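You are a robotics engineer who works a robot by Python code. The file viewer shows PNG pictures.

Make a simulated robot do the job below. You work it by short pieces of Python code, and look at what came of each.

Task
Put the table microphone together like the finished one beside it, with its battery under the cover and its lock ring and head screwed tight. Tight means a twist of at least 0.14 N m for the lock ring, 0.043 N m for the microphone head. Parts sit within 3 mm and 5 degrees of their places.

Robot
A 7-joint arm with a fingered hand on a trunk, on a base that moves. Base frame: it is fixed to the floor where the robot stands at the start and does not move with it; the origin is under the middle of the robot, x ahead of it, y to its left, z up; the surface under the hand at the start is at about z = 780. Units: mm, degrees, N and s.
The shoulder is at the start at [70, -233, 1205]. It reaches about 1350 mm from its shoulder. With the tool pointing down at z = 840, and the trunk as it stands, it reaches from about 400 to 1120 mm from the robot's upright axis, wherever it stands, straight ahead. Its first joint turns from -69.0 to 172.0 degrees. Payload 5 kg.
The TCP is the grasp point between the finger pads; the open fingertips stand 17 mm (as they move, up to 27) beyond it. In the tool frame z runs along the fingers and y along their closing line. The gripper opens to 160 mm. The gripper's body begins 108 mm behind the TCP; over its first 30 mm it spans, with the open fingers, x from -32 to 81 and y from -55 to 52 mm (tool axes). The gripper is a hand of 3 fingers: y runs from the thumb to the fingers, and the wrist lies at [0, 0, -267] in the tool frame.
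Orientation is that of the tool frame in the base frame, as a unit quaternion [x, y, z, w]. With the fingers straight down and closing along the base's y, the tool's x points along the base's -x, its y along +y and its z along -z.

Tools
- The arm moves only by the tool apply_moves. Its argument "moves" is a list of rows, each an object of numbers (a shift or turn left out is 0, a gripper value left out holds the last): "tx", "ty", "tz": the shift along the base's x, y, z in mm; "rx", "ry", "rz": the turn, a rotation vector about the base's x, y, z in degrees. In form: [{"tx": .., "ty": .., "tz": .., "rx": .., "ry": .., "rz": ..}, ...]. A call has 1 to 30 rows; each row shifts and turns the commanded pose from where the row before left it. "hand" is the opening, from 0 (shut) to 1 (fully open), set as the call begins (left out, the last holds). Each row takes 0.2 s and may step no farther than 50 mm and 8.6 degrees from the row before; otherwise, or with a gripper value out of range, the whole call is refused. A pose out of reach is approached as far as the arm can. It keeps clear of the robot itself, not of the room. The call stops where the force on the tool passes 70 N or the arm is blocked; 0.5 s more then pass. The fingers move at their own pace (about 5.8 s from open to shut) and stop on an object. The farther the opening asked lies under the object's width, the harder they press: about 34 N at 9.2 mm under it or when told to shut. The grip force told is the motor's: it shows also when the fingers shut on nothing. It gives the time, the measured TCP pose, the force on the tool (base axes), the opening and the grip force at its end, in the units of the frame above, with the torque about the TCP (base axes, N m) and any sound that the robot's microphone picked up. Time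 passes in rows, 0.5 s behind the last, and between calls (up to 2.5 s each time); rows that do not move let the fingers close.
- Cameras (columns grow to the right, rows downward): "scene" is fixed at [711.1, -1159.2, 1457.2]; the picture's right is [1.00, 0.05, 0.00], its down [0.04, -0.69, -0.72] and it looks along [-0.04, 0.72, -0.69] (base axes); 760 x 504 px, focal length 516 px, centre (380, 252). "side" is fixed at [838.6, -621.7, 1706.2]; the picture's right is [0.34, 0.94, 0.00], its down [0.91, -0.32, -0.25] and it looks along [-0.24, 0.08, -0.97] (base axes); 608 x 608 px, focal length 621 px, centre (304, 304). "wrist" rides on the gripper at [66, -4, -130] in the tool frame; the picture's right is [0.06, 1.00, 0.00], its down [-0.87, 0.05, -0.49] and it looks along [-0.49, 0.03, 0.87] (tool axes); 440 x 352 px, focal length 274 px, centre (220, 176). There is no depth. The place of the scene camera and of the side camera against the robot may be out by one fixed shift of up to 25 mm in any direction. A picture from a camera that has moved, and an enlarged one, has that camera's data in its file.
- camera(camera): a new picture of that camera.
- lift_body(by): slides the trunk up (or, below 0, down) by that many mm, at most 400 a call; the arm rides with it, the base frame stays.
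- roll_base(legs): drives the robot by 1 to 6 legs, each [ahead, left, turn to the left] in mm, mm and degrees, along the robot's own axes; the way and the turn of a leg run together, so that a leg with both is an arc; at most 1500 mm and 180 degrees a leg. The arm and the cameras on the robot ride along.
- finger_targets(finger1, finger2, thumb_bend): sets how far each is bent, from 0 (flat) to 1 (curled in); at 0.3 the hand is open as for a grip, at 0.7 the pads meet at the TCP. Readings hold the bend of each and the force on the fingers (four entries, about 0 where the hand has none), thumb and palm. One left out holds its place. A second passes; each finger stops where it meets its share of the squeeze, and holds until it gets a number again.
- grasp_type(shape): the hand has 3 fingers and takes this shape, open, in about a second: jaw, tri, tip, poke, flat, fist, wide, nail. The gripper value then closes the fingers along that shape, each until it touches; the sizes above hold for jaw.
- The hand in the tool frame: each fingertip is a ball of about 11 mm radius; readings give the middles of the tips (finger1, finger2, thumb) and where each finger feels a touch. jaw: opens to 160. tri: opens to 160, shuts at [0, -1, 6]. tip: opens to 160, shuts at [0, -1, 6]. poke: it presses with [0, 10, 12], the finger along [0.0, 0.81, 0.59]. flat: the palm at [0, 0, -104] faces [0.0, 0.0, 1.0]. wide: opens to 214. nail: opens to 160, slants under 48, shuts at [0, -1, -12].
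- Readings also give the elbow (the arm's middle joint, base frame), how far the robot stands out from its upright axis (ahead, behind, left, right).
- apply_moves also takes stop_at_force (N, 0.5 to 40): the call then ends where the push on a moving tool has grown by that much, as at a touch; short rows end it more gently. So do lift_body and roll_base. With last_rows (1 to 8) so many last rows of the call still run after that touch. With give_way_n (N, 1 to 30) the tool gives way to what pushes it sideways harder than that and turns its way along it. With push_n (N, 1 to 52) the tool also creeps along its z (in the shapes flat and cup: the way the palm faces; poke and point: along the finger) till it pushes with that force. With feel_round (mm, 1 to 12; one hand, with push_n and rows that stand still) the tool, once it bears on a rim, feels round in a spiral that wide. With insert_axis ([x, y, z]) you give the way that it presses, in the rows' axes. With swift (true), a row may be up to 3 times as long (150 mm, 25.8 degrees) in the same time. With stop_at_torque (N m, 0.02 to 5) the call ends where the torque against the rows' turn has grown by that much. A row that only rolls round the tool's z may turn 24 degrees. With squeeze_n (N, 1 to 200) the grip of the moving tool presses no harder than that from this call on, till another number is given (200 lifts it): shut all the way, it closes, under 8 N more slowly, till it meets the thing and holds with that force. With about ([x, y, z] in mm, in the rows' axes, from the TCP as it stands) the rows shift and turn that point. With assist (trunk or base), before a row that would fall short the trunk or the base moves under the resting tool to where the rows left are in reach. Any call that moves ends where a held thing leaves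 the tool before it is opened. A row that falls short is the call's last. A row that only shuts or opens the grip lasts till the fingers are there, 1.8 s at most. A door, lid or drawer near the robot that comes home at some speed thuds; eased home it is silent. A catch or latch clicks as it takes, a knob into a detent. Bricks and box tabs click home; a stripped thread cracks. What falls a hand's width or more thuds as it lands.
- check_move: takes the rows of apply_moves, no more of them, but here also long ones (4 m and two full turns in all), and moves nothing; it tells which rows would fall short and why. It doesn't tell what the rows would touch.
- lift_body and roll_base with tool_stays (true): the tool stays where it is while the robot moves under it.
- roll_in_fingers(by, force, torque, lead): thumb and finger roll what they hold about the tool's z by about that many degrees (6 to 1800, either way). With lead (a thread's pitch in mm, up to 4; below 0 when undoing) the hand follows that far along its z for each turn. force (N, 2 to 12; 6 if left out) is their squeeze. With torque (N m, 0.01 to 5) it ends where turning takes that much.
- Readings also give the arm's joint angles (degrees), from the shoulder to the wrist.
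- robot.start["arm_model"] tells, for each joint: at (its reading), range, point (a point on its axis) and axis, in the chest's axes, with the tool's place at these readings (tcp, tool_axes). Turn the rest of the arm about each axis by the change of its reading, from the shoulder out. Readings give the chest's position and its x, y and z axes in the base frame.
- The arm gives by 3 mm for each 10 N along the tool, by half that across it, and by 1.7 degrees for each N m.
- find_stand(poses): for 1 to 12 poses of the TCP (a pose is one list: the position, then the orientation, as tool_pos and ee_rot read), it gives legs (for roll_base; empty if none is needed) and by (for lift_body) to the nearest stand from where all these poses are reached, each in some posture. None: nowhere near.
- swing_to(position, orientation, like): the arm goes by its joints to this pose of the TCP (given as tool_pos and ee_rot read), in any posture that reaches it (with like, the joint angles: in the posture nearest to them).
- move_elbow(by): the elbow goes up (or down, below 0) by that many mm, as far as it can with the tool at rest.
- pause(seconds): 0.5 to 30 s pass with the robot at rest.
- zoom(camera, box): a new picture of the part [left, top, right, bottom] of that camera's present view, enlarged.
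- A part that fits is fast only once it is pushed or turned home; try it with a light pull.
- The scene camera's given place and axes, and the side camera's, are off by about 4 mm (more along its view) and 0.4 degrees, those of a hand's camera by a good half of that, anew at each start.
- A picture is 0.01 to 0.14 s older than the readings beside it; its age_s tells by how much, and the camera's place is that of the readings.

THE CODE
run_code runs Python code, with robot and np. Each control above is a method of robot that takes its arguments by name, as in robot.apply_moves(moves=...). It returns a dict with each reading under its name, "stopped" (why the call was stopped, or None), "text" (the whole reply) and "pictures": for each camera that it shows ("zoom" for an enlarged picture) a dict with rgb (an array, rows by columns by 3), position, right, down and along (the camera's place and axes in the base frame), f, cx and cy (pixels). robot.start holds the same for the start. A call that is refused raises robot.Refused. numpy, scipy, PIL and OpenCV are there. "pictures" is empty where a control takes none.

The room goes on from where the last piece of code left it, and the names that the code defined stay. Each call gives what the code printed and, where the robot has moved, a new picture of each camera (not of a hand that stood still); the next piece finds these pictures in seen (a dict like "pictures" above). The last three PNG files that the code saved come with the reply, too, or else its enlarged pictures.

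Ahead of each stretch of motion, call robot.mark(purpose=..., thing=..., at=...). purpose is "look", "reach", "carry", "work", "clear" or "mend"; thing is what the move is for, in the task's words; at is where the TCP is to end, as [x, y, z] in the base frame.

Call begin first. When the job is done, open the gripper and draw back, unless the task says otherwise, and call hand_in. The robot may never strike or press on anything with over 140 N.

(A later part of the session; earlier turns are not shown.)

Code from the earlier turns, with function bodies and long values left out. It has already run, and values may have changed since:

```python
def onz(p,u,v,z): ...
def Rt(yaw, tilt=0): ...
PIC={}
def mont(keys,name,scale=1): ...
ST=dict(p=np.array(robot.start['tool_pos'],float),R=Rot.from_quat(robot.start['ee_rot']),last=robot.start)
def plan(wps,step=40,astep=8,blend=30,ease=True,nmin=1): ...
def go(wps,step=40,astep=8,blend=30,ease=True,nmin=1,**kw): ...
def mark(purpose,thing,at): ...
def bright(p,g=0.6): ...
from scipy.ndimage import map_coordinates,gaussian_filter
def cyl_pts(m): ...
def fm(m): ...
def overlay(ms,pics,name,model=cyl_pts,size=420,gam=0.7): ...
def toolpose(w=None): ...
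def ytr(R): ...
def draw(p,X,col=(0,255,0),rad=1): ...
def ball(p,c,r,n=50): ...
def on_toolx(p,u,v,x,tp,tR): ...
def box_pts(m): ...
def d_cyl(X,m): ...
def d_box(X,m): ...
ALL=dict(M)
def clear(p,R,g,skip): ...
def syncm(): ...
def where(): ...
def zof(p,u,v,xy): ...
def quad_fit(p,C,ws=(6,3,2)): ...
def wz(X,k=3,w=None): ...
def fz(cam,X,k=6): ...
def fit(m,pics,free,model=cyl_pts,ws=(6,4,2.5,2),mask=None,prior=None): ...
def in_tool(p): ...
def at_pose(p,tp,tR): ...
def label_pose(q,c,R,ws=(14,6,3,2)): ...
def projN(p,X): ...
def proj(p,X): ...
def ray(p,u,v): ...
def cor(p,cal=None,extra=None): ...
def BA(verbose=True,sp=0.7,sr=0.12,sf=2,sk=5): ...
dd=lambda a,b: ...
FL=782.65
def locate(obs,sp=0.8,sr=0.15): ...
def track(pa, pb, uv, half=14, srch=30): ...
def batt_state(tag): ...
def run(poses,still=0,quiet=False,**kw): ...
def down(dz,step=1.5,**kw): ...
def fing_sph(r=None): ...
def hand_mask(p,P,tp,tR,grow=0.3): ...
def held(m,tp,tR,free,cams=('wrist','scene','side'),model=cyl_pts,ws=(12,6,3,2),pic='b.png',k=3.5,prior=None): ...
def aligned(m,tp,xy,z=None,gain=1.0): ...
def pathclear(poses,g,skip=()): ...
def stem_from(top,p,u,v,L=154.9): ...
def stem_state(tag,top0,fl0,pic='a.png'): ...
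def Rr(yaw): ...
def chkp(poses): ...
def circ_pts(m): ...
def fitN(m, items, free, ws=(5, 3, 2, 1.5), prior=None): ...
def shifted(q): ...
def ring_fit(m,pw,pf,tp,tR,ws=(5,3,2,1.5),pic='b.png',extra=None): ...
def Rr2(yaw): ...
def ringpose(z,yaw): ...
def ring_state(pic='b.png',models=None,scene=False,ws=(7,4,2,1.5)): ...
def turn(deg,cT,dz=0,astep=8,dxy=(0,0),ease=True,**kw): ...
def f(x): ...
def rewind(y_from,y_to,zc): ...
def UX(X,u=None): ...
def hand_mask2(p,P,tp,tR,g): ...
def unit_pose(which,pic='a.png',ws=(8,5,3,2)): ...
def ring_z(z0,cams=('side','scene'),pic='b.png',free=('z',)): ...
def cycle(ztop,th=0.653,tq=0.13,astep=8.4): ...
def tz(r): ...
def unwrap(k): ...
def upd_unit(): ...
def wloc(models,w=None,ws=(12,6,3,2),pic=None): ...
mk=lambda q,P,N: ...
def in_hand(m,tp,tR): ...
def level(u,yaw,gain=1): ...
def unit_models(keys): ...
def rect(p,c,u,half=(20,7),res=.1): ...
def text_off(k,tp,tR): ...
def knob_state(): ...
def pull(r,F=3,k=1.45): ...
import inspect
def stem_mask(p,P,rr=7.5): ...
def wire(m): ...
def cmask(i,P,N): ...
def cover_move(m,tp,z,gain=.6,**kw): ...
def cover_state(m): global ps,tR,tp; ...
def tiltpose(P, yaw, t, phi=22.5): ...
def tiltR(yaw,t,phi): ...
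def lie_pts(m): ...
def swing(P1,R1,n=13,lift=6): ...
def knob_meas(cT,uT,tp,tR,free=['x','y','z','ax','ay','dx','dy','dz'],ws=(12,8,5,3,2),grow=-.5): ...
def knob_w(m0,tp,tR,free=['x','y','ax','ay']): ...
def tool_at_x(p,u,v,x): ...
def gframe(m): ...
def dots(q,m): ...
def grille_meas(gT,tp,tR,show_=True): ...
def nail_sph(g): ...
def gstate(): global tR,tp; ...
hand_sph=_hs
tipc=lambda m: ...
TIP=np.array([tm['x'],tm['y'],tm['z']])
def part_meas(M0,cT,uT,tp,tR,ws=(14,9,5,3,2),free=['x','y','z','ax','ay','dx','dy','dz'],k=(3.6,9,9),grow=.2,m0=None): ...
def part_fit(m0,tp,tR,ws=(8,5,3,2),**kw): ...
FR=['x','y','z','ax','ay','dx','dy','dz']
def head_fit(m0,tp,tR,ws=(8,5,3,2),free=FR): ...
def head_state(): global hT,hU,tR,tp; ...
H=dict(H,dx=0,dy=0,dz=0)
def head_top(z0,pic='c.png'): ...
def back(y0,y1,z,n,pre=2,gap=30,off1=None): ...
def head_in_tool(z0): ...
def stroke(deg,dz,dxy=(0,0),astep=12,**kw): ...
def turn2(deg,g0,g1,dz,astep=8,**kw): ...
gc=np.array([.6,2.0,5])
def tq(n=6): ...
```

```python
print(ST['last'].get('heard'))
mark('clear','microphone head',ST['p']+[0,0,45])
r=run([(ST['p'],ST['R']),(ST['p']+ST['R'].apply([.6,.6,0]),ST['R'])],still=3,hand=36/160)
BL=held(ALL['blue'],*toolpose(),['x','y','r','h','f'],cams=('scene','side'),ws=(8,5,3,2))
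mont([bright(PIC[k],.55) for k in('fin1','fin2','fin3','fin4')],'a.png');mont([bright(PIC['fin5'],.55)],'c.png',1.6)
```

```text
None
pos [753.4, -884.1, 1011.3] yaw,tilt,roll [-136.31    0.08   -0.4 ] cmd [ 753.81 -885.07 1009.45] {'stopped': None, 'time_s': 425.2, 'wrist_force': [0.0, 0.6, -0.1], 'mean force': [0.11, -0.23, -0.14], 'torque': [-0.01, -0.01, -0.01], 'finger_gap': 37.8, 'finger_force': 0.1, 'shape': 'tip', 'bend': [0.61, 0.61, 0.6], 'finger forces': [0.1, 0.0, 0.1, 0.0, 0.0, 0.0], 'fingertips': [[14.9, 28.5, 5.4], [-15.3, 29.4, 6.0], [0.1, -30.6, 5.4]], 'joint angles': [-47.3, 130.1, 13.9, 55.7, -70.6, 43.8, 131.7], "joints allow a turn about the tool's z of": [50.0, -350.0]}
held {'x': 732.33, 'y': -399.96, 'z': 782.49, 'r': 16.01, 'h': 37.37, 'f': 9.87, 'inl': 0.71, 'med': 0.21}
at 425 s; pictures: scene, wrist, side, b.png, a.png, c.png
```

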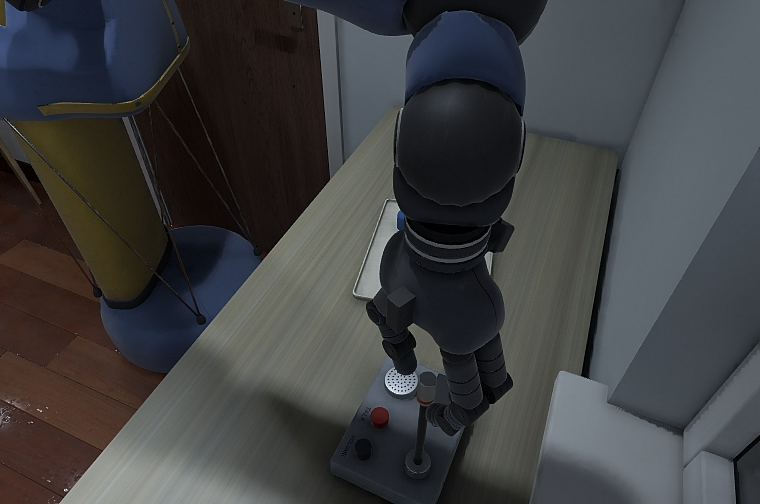

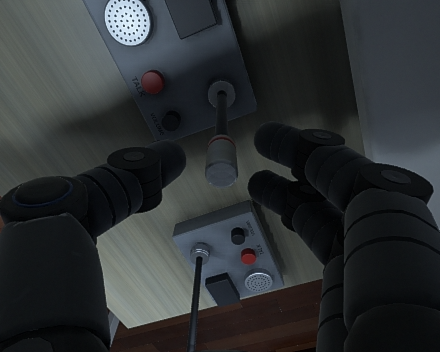

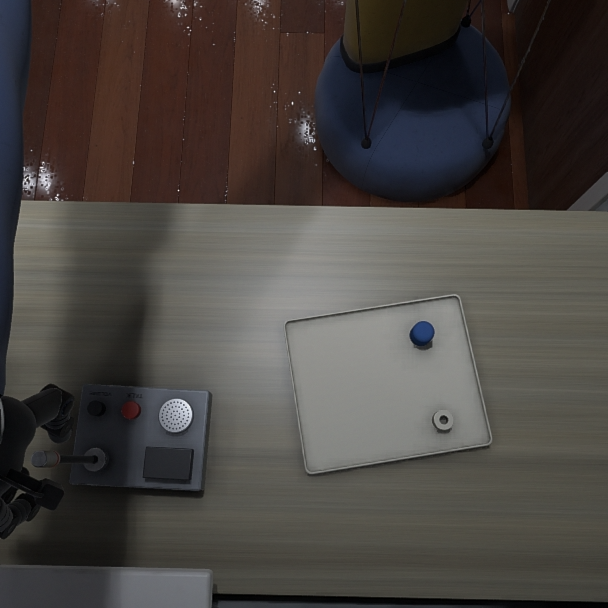

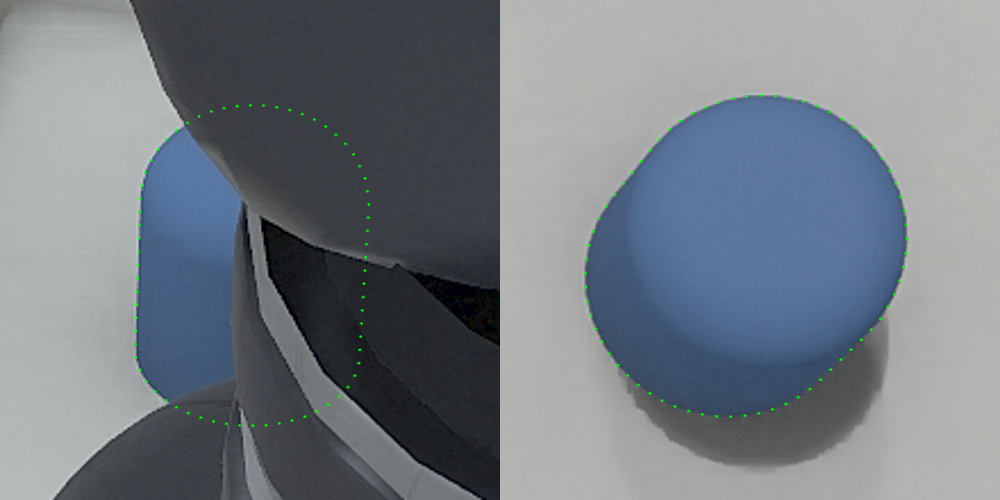

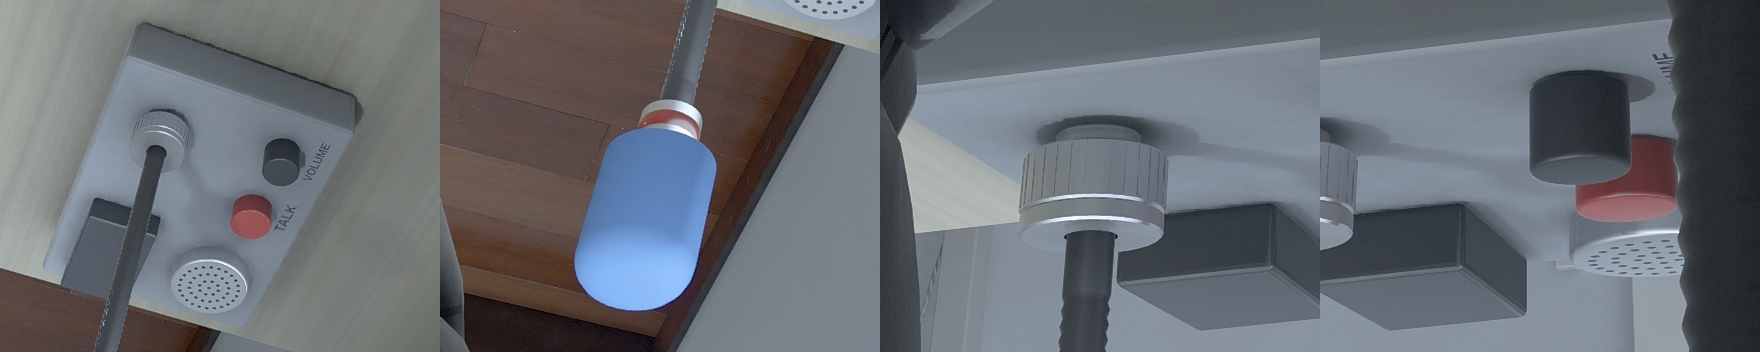

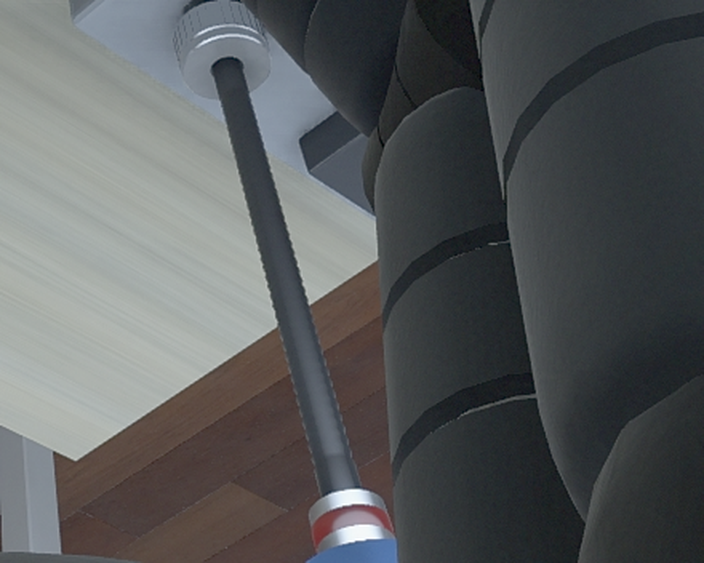

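```python
q=cor(PIC['fin5']);FR_=onz(q,228/1.6,68/1.6,838.25);print('finished stem at',FR_)
def zat(q,u,v,rad,C):
    d=q['position'][:2]-C[:2];d/=np.linalg.norm(d);zs=np.arange(960,1040,.1);X=np.c_[np.tile(C[:2]+rad*d,(len(zs),1)),zs];e=np.linalg.norm(projN(q,X)-[u,v],axis=1);return zs[e.argmin()],round(e.min(),1)
print('head bottom',zat(q,343/1.6,489/1.6,9,FR_),'foam bottom',zat(q,356/1.6,539/1.6,16,FR_))
ht=fit(dict(H,x=TIP[0],y=TIP[1]-.8,z=981.3,ax=0,ay=0),[cor(fz('scene',TIP+[0,0,8],10)),cor(fz('side',TIP+[0,0,8],10))],['x','y','z','ax','ay'],ws=(12,8,5,3,2));print(fm(ht))
ALL['u_head']=dict(ht);BL=dict(ALL['blue'],x=732.3,y=-399.97);BP=np.array([BL['x'],BL['y'],FL])
Rb=Rt(-35);bT=np.array([0,1.6,27.5]);pb=BP-Rb.apply(bT)
ST['p']=np.array([753.6,-885,1010.5])
poses=plan([(ST['p']+[0,0,46],None),(np.array([750,-800,1052.]),Rt(-118)),(pb+[0,-20,85],Rb),(pb+[0,0,38],Rb)],step=44,astep=8.3,blend=16);print(len(poses),pathclear(poses,40),chkp(poses))
mark('reach','foam cap',pb)
r=run(poses,hand=42/160)
tp,tR=wloc([cyl_pts(BL)],pic='a.png');print(tR.inv().apply(BP-tp))
```

```text
finished stem at [  559.61 -1046.98   838.25]
head bottom (np.float64(981.2000000000048), np.float64(0.7)) foam bottom (np.float64(995.7000000000081), np.float64(0.4))
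{'x': 753.59, 'y': -887.41, 'z': 980.39, 'r': 9.0, 'h': 36.0, 'f': 2, 'inl': 0.83, 'med': 0.45, 'dx': 0, 'dy': 0, 'dz': 0, 'ax': -0.16, 'ay': 0.49}
17 [(12, 'u_head'), (25, 'u_head'), (22, 'u_head'), (44, 'u_head'), (75, 'u_head'), (112, 'u_head'), (152, 'u_head'), (166, 'u_batt'), (168, 'unit'), (159, 'rim3'), (146, 'rim3'), (122, 'blue'), (91, 'blue'), (69, 'blue'), (46, 'blue'), (24, 'blue'), (17, 'blue')] every row is in reach
pos [729.8, -401.0, 847.8] yaw,tilt,roll [-35.28  -0.25   0.04] cmd [ 731.38 -401.28  848.15] {'stopped': None, 'time_s': 429.6, 'wrist_force': [-0.2, 0.1, -0.7], 'torque': [0.02, 0.01, -0.01], 'finger_gap': 43.2, 'finger_force': 0.0, 'shape': 'tip', 'bend': [0.59, 0.59, 0.59], 'finger forces': [0.0, 0.0, 0.1, 0.0, 0.0, 0.0], 'fingertips': [[15.2, 31.6, 6.1], [-15.4, 31.8, 6.5], [-0.4, -33.0, 4.7]], 'joint angles': [-50.1, 139.4, 26.8, 108.1, -49.0, 17.8, 92.5], "joints allow a turn about the tool's z of": [80.0, -260.0]}
wloc [ 0.88  0.89 -1.14  0.01 -0.04 -0.  ] med 0.24 n [60] -> [ 730.71 -401.09  846.23] [-35.04  -0.11   0.04]
[-0.78  1.79 63.58]
at 430 s; pictures: scene, wrist, side, a.png
```

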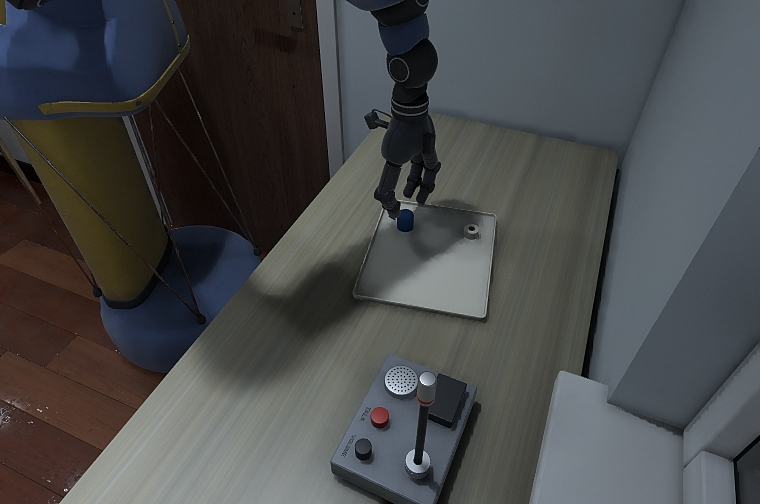

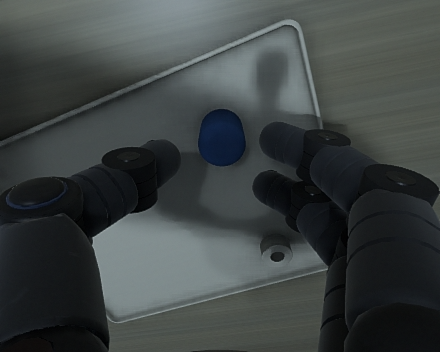

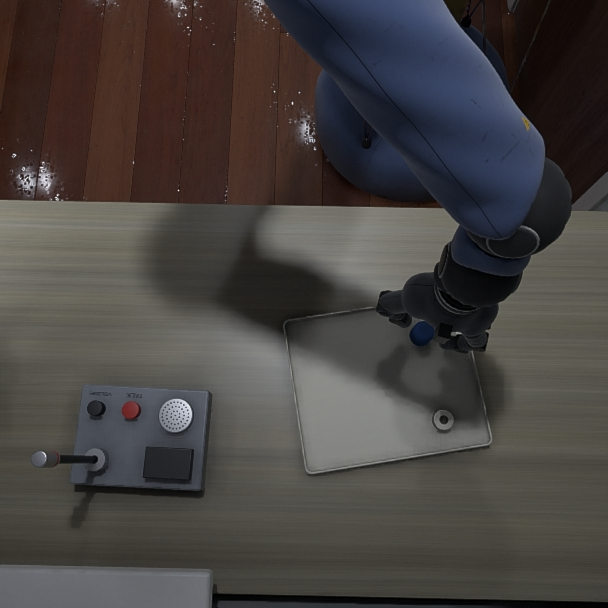

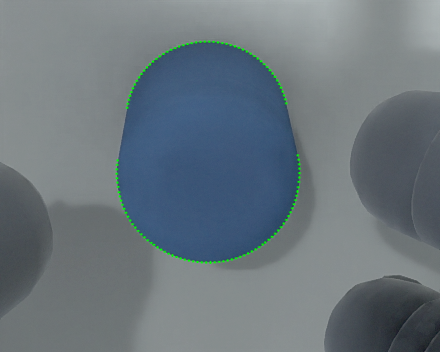

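```python
pq=[cor(fz('scene',TIP+[0,0,8],10)),cor(fz('side',TIP+[0,0,8],10))]
ht=fit(dict(ht,ax=0,ay=0),pq,['x','y','z','ax','ay','r','h'],ws=(8,5,3,2));print(fm(ht));overlay(ht,pq,'c.png',size=450,gam=.6)
p=ST['p']+(BP-tR.apply(bT)-tp)
r=go([(p,None)],step=12,hand=38/160,quiet=True)
tp,tR=wloc([cyl_pts(BL)],pic='a.png');c=tR.inv().apply(BP-tp);print(c)
assert np.linalg.norm(c-bT)<4
ALL.pop('blue',None)
r=run([(ST['p']+ST['R'].apply((c-bT)*[1,1,0]),ST['R'])],still=5,hand=0,squeeze_n=22)
```

```text
{'x': 753.47, 'y': -887.32, 'z': 980.35, 'r': 9.03, 'h': 35.93, 'f': 2, 'inl': 0.74, 'med': 0.31, 'dx': 0, 'dy': 0, 'dz': 0, 'ax': 0.08, 'ay': 0.37}
wloc [ 0.51  0.39 -0.69  0.03 -0.03  0.  ] med 0.22 n [60] -> [ 731.38 -400.82  811.19] [-35.05  -0.12   0.03]
[-0.32  1.21 28.53]
pos [730.6, -401.5, 811.7] yaw,tilt,roll [-35.28  -0.25   0.04] cmd [ 732.13 -402.02  812.07] {'stopped': None, 'time_s': 433.4, 'wrist_force': [-0.3, -0.2, 0.2], 'mean force': [0.09, 0.14, 0.08], 'torque': [-0.01, 0.02, -0.02], 'finger_gap': 21.9, 'finger_force': 15.8, 'shape': 'tip', 'bend': [0.65, 0.64, 0.65], 'finger forces': [6.1, 7.5, 0.0, 0.1, 14.5, 0.0], 'fingertips': [[15.7, 21.5, 5.6], [-15.5, 22.2, 6.3], [-0.4, -21.7, 5.5]], 'touch': [[10.0, 15.0, 5.9], [-10.1, 16.1, 6.2], [0.8, -12.5, 4.3]], 'joint angles': [-53.3, 139.6, 26.6, 107.4, -47.2, 15.6, 92.6], "joints allow a turn about the tool's z of": [80.0, -260.0]}
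at 433 s; pictures: scene, wrist, side, c.png, a.png
```

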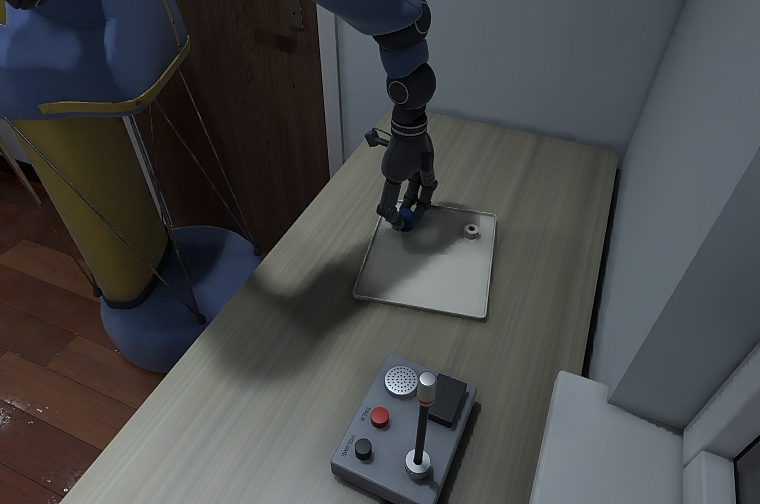

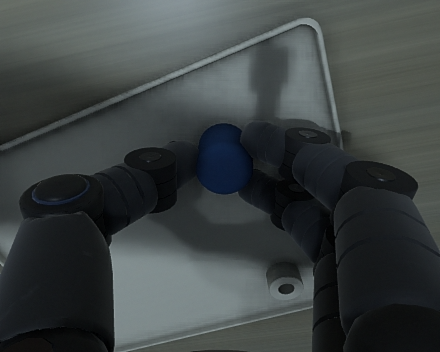

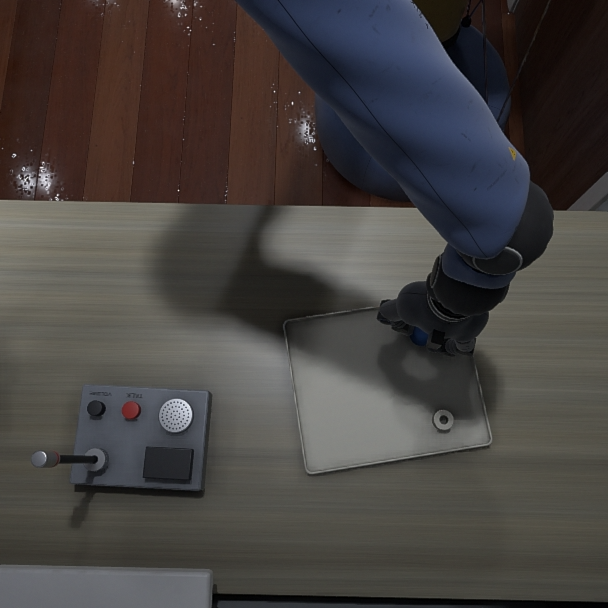

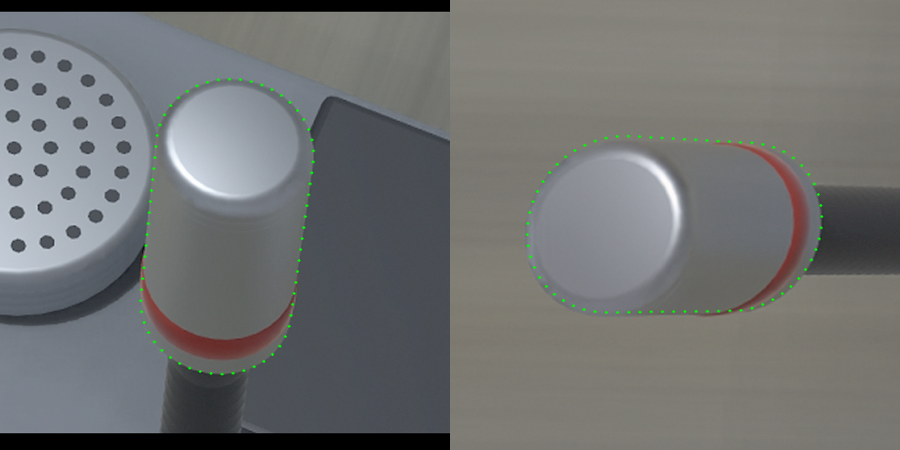

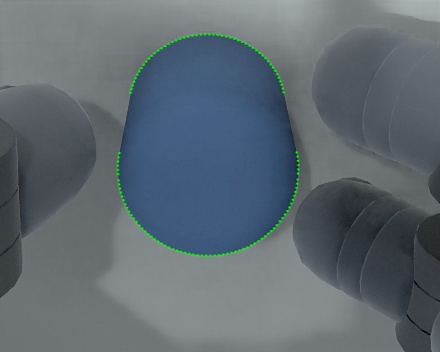

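```python
HT=np.array([753.55,-887.1,1016.6]);bT=np.array([0,1.8,28.5]);Rp=Rt(38);pp=HT+[0,0,8]-Rp.apply(bT)
poses=plan([(ST['p']+[0,0,34],None),(pp+[-6,70,32],Rt(30)),(pp+[0,0,20],Rp),(pp,Rp)],step=42,astep=8,blend=16);print(len(poses),pathclear(poses,22),chkp(poses))
mark('carry','foam cap',pp-[0,0,30])
r=run(poses)
def blueness(p):
    a=p['rgb'].astype(float);b=np.clip((a[...,2]-a[...,0])/(a.sum(2)/3+4),0,1.0);q={k:v for k,v in p.items() if k!='_g'};q['_g']=gaussian_filter(np.repeat((np.clip(b,.3,.8)*8)[...,None],3,2),(.8,.8,0));return q
def foam_state(bT,bU,ws=(20,12,8,5,3,2)):
    global tp,tR
    tp,tR=toolpose();tp=(tp+np.array(ST['last']['tool_pos']))/2+[-.3,-.7,0]
    c=tp+tR.apply(bT);u=tR.apply(bU);m=dict(BL,x=c[0],y=c[1],z=c[2],ax=np.degrees(u[0]),ay=np.degrees(u[1]),dx=0,dy=0,dz=0)
    cc=c+[0,0,17];pw=blueness(at_pose(wz(cc,3),tp,tR));p1=blueness(cor(fz('scene',cc,8)));p2=blueness(cor(fz('side',cc,8)));sw=shifted(pw)
    S=np.vstack([fing_sph(),hand_sph(22)[45:]]);XS=tR.apply(S[:,:3])+tp
    def mk(q,P,N):
        X=cyl_pts(m);uv=projN(q,X);Xp=X[np.linalg.norm(uv[None]-P[:,None],axis=2).argmin(1)];dist=np.linalg.norm(Xp-q['position'],axis=1)
        D=np.array([ray(q,*a)[1] for a in P]);V=XS-q['position'];al=D@V.T;pe=np.linalg.norm(np.cross(D[:,None],V[None]),axis=2);rr=S[:,3]+1.2
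        return ~((pe<rr)&(al-np.sqrt(np.clip(rr**2-pe**2,0,None))<dist[:,None]+4)).any(1)
    it=[(sw,cyl_pts,mk),(p1,cyl_pts,mk),(p2,cyl_pts,mk)];pr=dict(dx=(0,1),dy=(0,1),dz=(0,.2))
    m=fitN(m,it,['x','y','z','dx','dy'],ws[:2],prior=pr);m=fitN(m,it,FR,ws[1:],prior=pr)
    overlay(m,[sw(m),p1,p2],'b.png',size=560,gam=.55);print(fm(m),'off',np.array([m['x'],m['y'],m['z']])-HT,in_hand(m,tp,tR));return m
bm=foam_state(bT,np.array([0,.03,-1.]))
```

```text
17 [(28, 'tray'), (53, 'tray'), (73, 'tray'), (93, 'tray'), (113, 'tray'), (129, 'rim3'), (147, 'rim3'), (158, 'unit'), (148, 'u_head'), (119, 'u_head'), (99, 'u_head'), (85, 'u_head'), (68, 'u_head'), (55, 'u_head'), (43, 'u_head'), (33, 'u_head'), (23, 'u_head')] every row is in reach
pos [753.3, -886.8, 1054.4] yaw,tilt,roll [37.81 -0.07 -0.22] cmd [ 754.66 -888.52 1053.1 ] {'stopped': None, 'time_s': 437.9, 'wrist_force': [0.3, 0.4, 0.9], 'torque': [0.03, -0.02, 0.0], 'finger_gap': 21.1, 'finger_force': 22.3, 'shape': 'tip', 'bend': [0.65, 0.64, 0.65], 'finger forces': [8.9, 10.6, 0.0, 0.1, 20.3, 0.0], 'fingertips': [[15.7, 21.5, 5.6], [-14.8, 22.2, 7.1], [0.0, -20.6, 4.1]], 'touch': [[9.8, 15.2, 5.3], [-10.1, 15.8, 5.2], [-0.1, -11.7, 4.8]], 'joint angles': [-40.5, 139.8, -10.6, 62.2, -43.9, 58.0, -23.6], "joints allow a turn about the tool's z of": [220.0, -180.0]}
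{'x': 750.51, 'y': -888.04, 'z': 1024.7, 'r': 15.94, 'h': 36.62, 'f': 9.08, 'inl': 1.0, 'med': 0.26, 'ax': 0.83, 'ay': 4.62, 'dx': 0.0, 'dy': 0.0, 'dz': 0.0} off [-3.04 -0.94  8.1 ] (array([ 2.52,  1.57, 29.51]), array([-0.06,  0.05, -1.  ]))
at 438 s; pictures: scene, wrist, side, b.png
```

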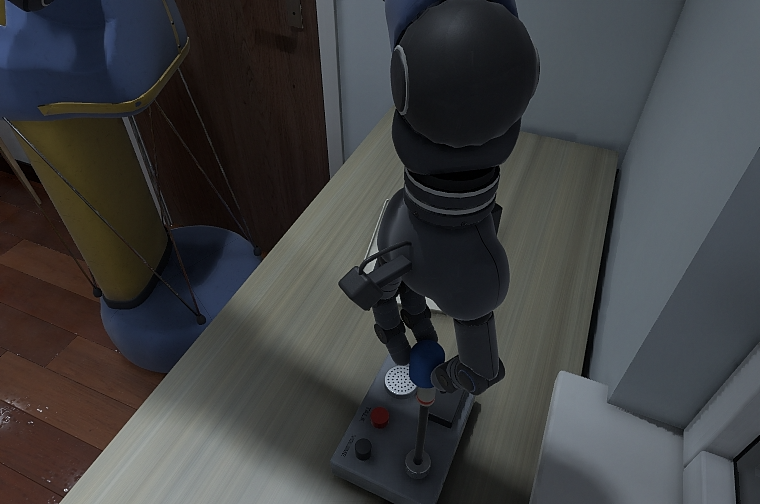

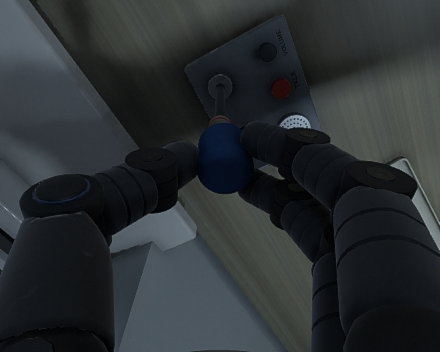

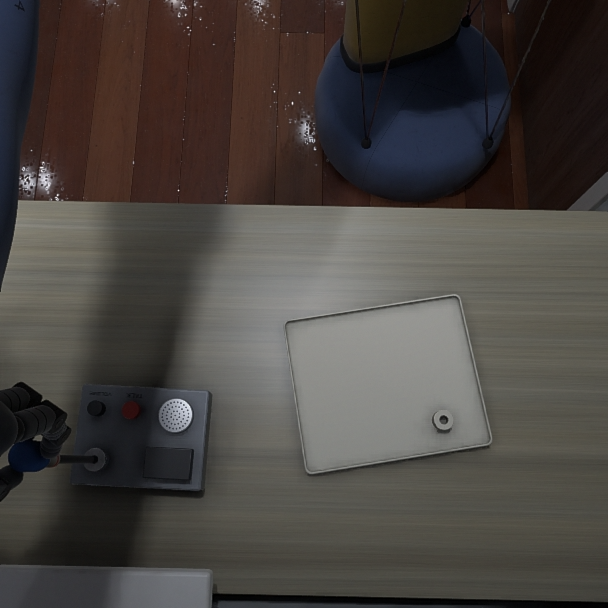

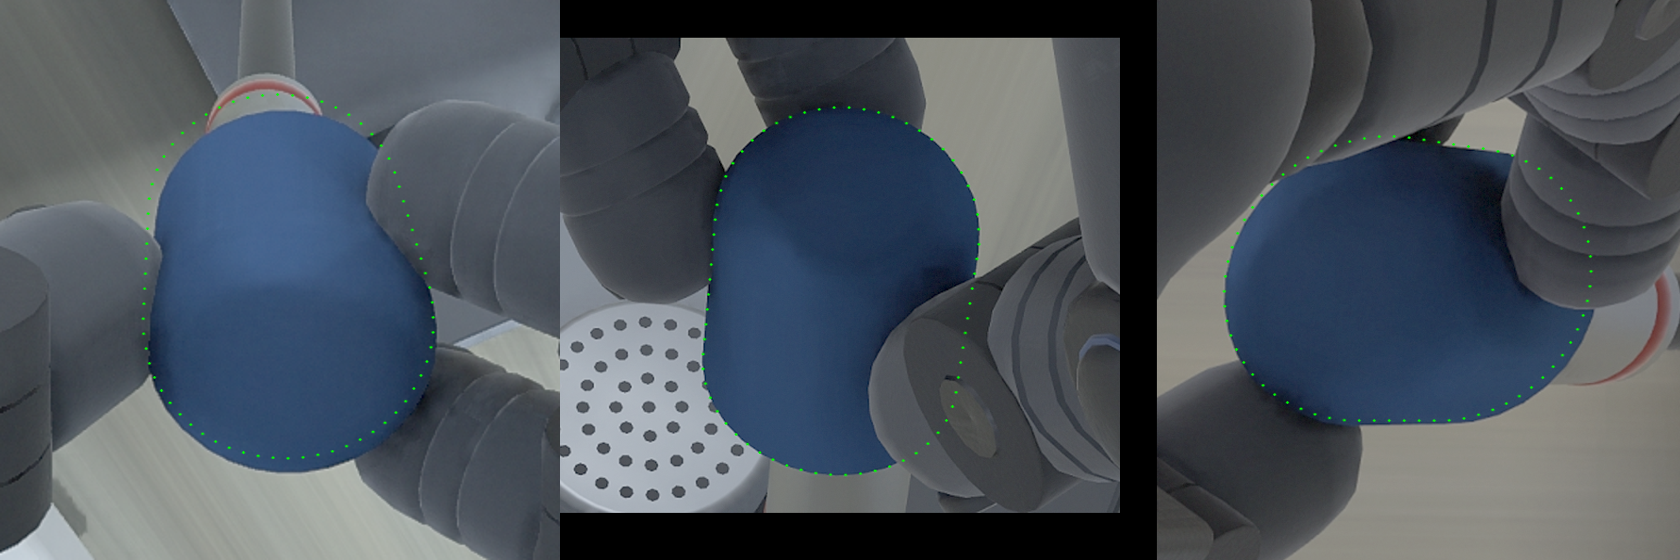

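```python
src=inspect.getsource(foam_state).replace("(pe<rr)&","(pe<rr)&(al>55)&");exec(src)
for _ in range(2): bm=foam_state(np.array([.5,1.6,29]),np.array([-.04,.05,-1.]))
```

```text
{'x': 750.46, 'y': -887.82, 'z': 1024.55, 'r': 15.94, 'h': 36.62, 'f': 9.08, 'inl': 1.0, 'med': 0.24, 'ax': 1.0, 'ay': 4.01, 'dx': -1.09, 'dy': -1.76, 'dz': -0.0} off [-3.09 -0.72  7.95] (array([ 0.48,  2.5 , 29.66]), array([-0.06,  0.04, -1.  ]))
{'x': 750.45, 'y': -887.79, 'z': 1024.53, 'r': 15.94, 'h': 36.62, 'f': 9.08, 'inl': 1.0, 'med': 0.25, 'ax': 1.02, 'ay': 3.94, 'dx': -1.1, 'dy': -1.75, 'dz': -0.0} off [-3.1  -0.69  7.93] (array([ 0.47,  2.51, 29.68]), array([-0.06,  0.04, -1.  ]))
at 438 s; pictures: b.png
```

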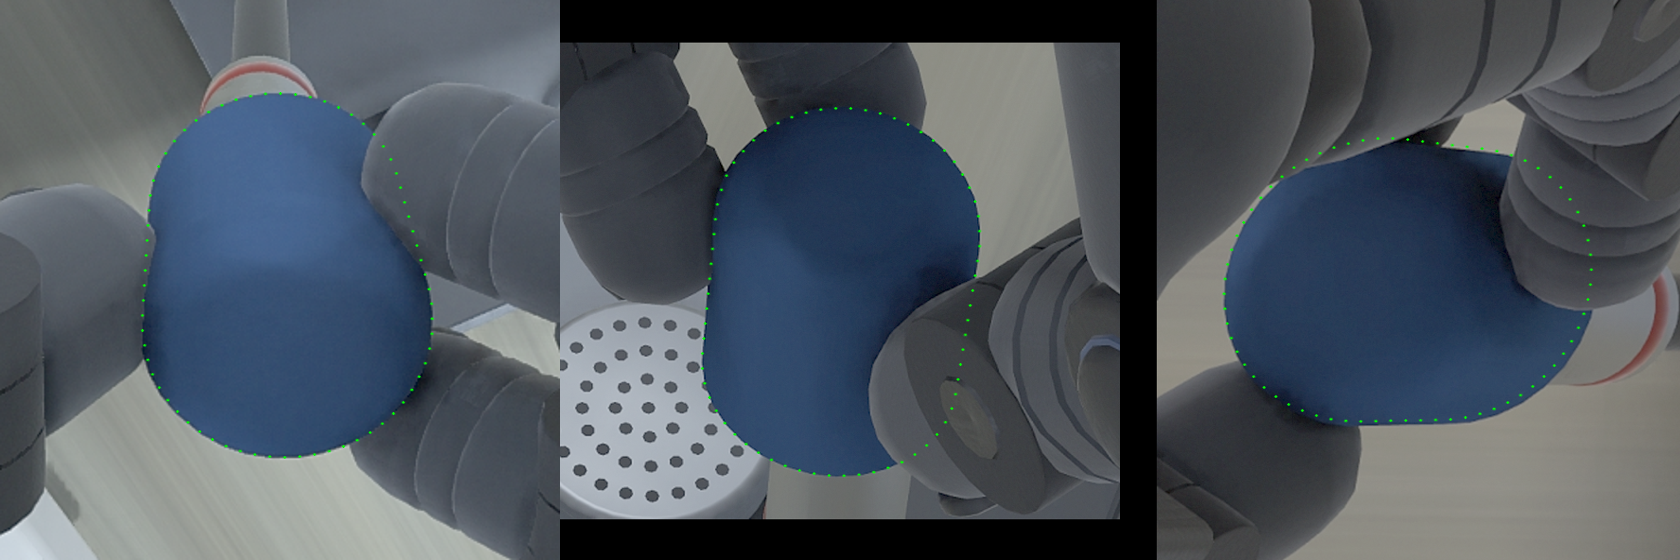

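```python
bT,bU=in_hand(bm,tp,tR);t_=tp+[bm['dx'],bm['dy'],bm['dz']];HT[:2]=[753.5,-887.1]
p,R=aligned(bm,t_,HT[:2],HT[2]+1.3,gain=.9)
r=go([(ST['p']+p-t_,R)],step=3.5,nmin=3)
bm=foam_state(bT,bU)
```

```text
pos [755.5, -890.0, 1048.1] yaw,tilt,roll [37.76  2.77  2.08] cmd [ 757.23 -889.66 1046.34] {'stopped': None, 'time_s': 439.0, 'wrist_force': [-0.3, -0.2, 0.0], 'torque': [0.0, -0.02, 0.01], 'finger_gap': 21.1, 'finger_force': 21.7, 'shape': 'tip', 'bend': [0.65, 0.64, 0.65], 'finger forces': [8.8, 10.6, 0.1, 0.1, 20.2, 0.0], 'fingertips': [[15.7, 21.5, 5.6], [-14.8, 22.2, 7.1], [0.0, -20.6, 4.1]], 'touch': [[9.1, 15.0, 6.2], [-10.0, 15.6, 6.0], [0.3, -11.7, 4.7]], 'joint angles': [-41.7, 138.3, -9.8, 59.9, -42.8, 61.3, -24.0], "joints allow a turn about the tool's z of": [220.0, -200.0]}
{'x': 754.32, 'y': -887.03, 'z': 1018.15, 'r': 15.94, 'h': 36.62, 'f': 9.08, 'inl': 1.0, 'med': 0.18, 'ax': 0.48, 'ay': -0.42, 'dx': -0.06, 'dy': -0.4, 'dz': -1.09} off [0.82 0.07 1.55] (array([ 0.52,  2.64, 29.45]), array([-0.05,  0.03, -1.  ]))
at 439 s; pictures: scene, wrist, side, b.png
```

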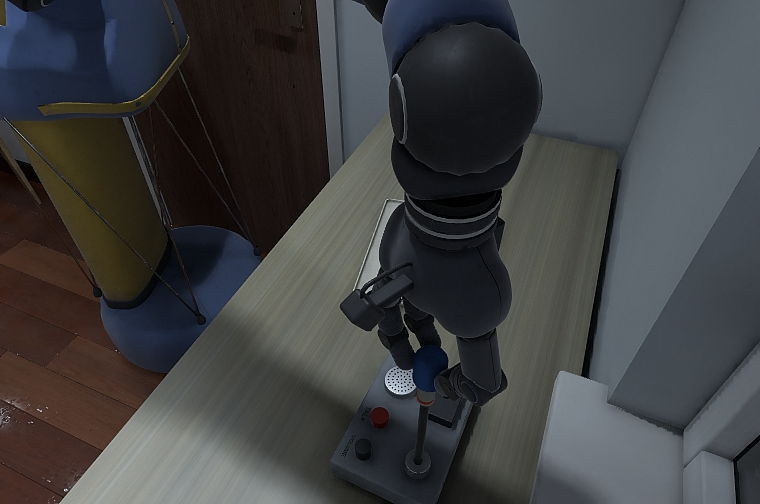

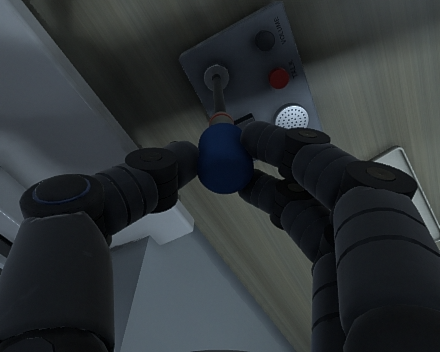

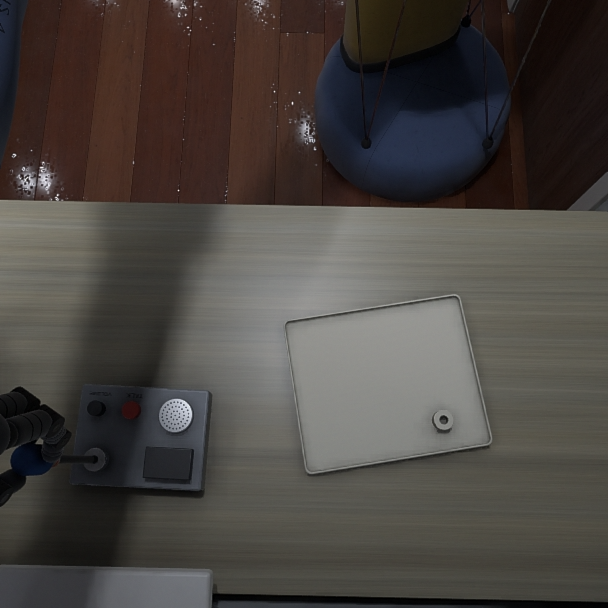

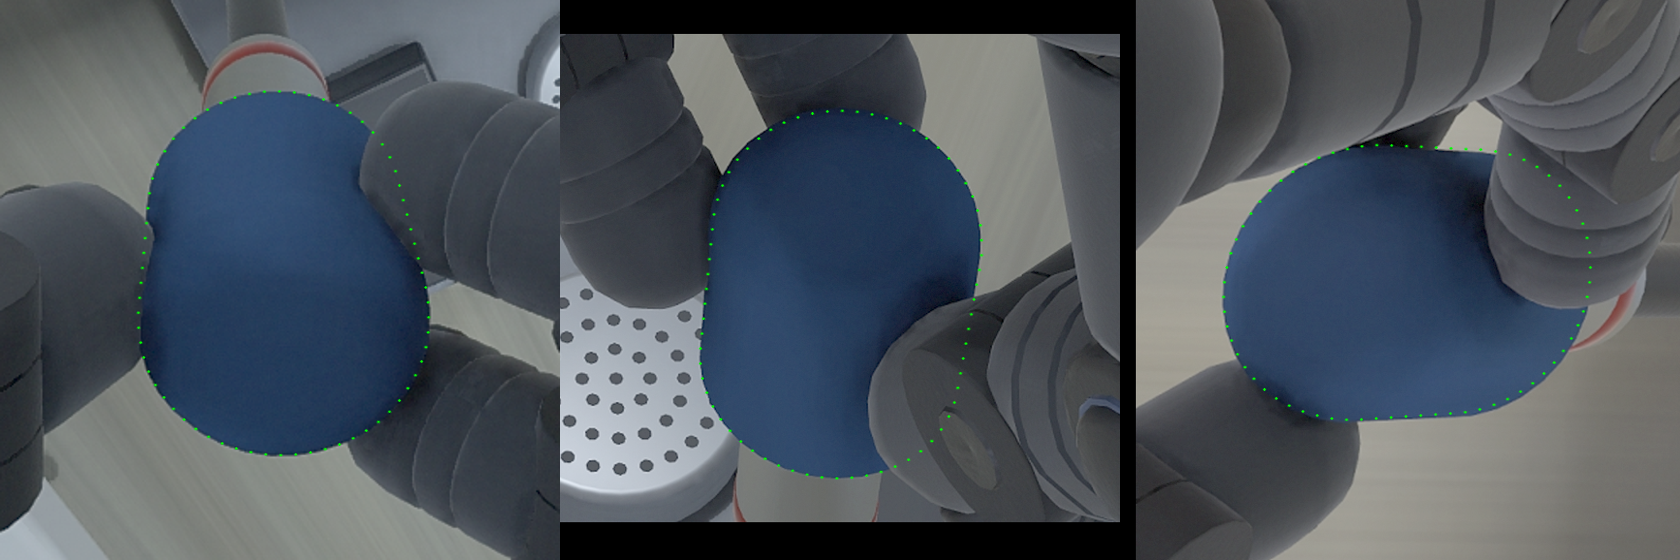

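```python
p0=ST['p']+[-.8,0,0];R=ST['R']
mark('work','foam cap',[756,-889.5,1025])
ds=[.6,1.6,3,4.5,6.5,9,11.5,14,16.5,19]+list(np.arange(21,40,1.5))
r=run([(p0-[0,0,d],R) for d in ds],stop_at_force=14)
bm=foam_state(bT,bU);print('foam bottom z',bm['z'])
```

```text
pos [755.5, -890.0, 1023.3] yaw,tilt,roll [37.76  2.77  2.08] cmd [ 756.43 -889.66 1023.3 ] {'stopped': "stopped in row 19: the force on the tool changed by as much as was asked; the commanded pose now lies on the row's line, as far along as the tool got", 'time_s': 443.3, 'wrist_force': [-1.2, -0.3, 4.6], 'torque': [-0.01, 0.0, 0.02], 'finger_gap': 22.2, 'finger_force': 22.2, 'shape': 'tip', 'bend': [0.65, 0.64, 0.65], 'finger forces': [10.9, 11.1, 0.0, 0.0, 21.0, 0.1], 'fingertips': [[15.7, 21.5, 5.6], [-15.7, 22.5, 6.4], [0.0, -20.6, 4.1]], 'touch': [[10.3, 15.3, 4.4], [-10.4, 15.6, 6.3], [-0.1, -12.7, 4.6]], 'joint angles': [-42.8, 137.3, -8.8, 60.5, -41.9, 59.5, -23.1], "joints allow a turn about the tool's z of": [220.0, -200.0], 'heard': 'snap', 'stopped in row 19': "the force on the tool changed by as much as was asked; the commanded pose now lies on the row's line, as far along as the tool got"}
{'x': 754.01, 'y': -887.36, 'z': 994.9, 'r': 15.94, 'h': 36.62, 'f': 9.08, 'inl': 1.0, 'med': 0.26, 'ax': 0.1, 'ay': -0.25, 'dx': 0.42, 'dy': 0.22, 'dz': -1.49} off [  0.51  -0.26 -21.7 ] (array([ 1.44,  2.55, 27.43]), array([-0.05,  0.03, -1.  ]))
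foam bottom z 994.8998076117605
at 443 s; pictures: scene, wrist, side, b.png
```

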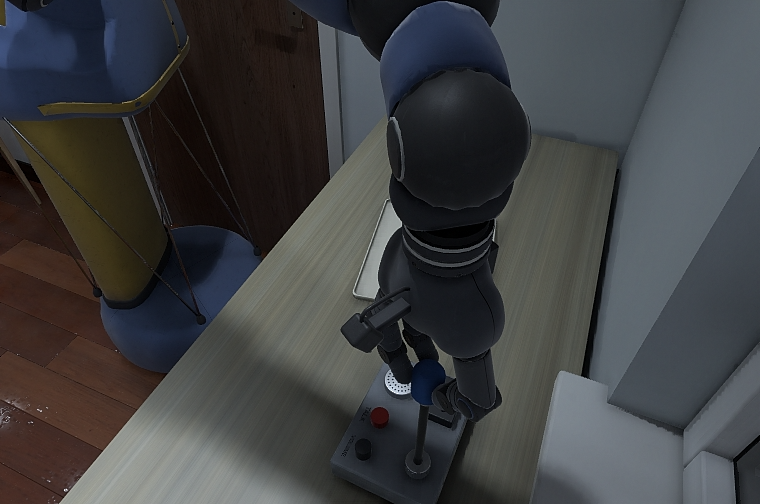

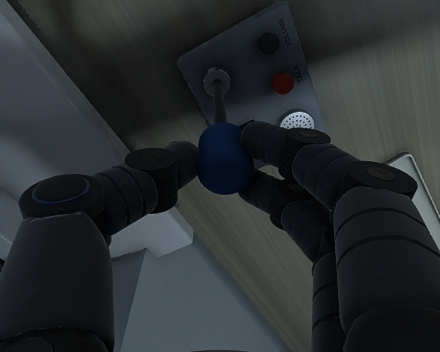

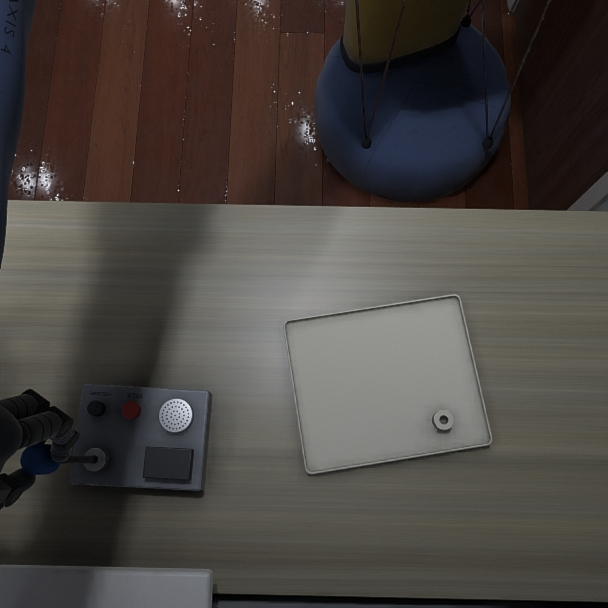

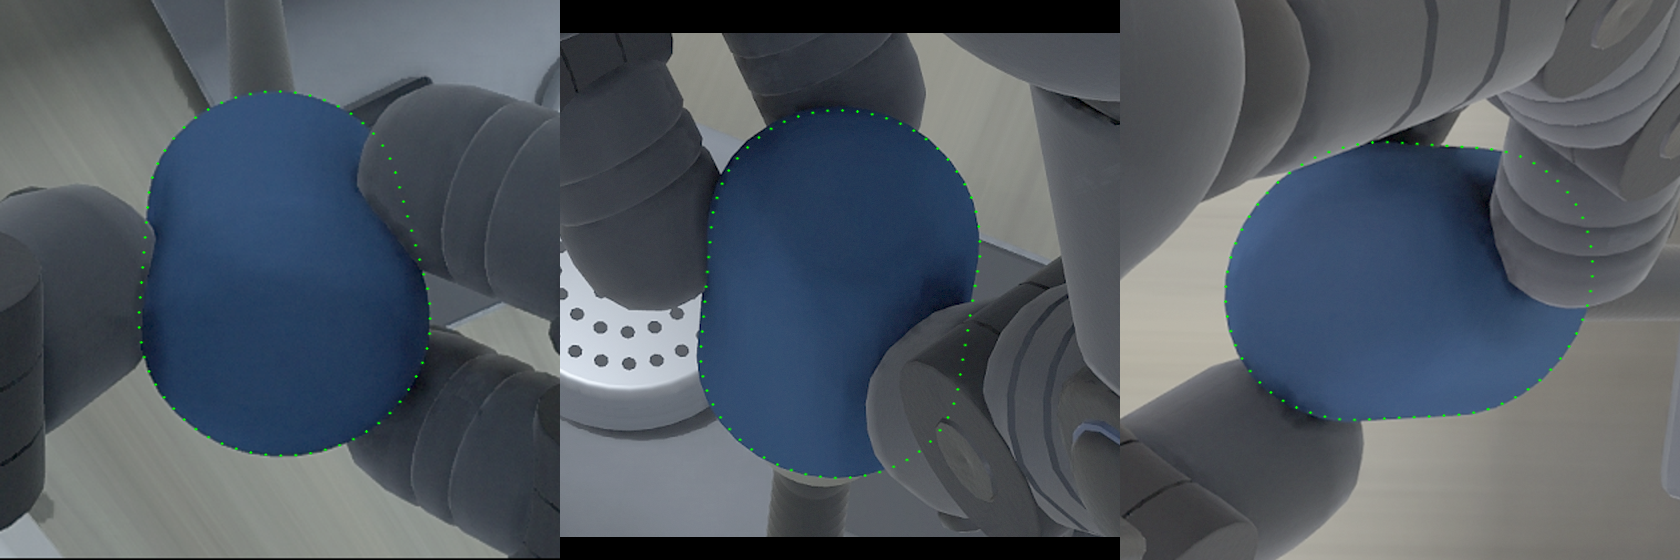

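```python
r=run([(ST['p']+[-.2,0,d],ST['R']) for d in(1.2,2.3,3.2)],still=3)
bm=foam_state(np.array([.6,2.5,28.6]),bU);print('foam bottom z',bm['z'])
```

```text
pos [754.8, -888.5, 1027.9] yaw,tilt,roll [37.91  2.88  2.04] cmd [ 756.23 -889.66 1026.5 ] {'stopped': None, 'time_s': 444.9, 'wrist_force': [0.2, -0.2, 0.6], 'mean force': [0.24, -1.17, -1.58], 'torque': [-0.01, 0.0, -0.01], 'finger_gap': 21.8, 'finger_force': 15.0, 'shape': 'tip', 'bend': [0.65, 0.65, 0.65], 'finger forces': [7.5, 8.8, 0.0, 0.0, 16.1, 0.0], 'fingertips': [[14.7, 20.9, 4.9], [-15.7, 22.5, 6.4], [1.1, -22.4, 5.1]], 'touch': [[10.0, 14.7, 4.9], [-10.2, 16.7, 5.9], [0.2, -13.0, 4.8]], 'joint angles': [-42.3, 137.4, -8.9, 60.9, -42.1, 59.4, -23.2], "joints allow a turn about the tool's z of": [220.0, -200.0], 'heard': 'pop'}
{'x': 753.73, 'y': -886.69, 'z': 997.0, 'r': 15.94, 'h': 36.62, 'f': 9.08, 'inl': 1.0, 'med': 0.25, 'ax': 0.4, 'ay': -0.9, 'dx': -0.46, 'dy': -0.32, 'dz': -3.12} off [  0.23   0.41 -19.6 ] (array([ 1.35,  2.29, 27.73]), array([-0.05,  0.02, -1.  ]))
foam bottom z 997.0027724535183
at 445 s; pictures: scene, wrist, side, b.png
```

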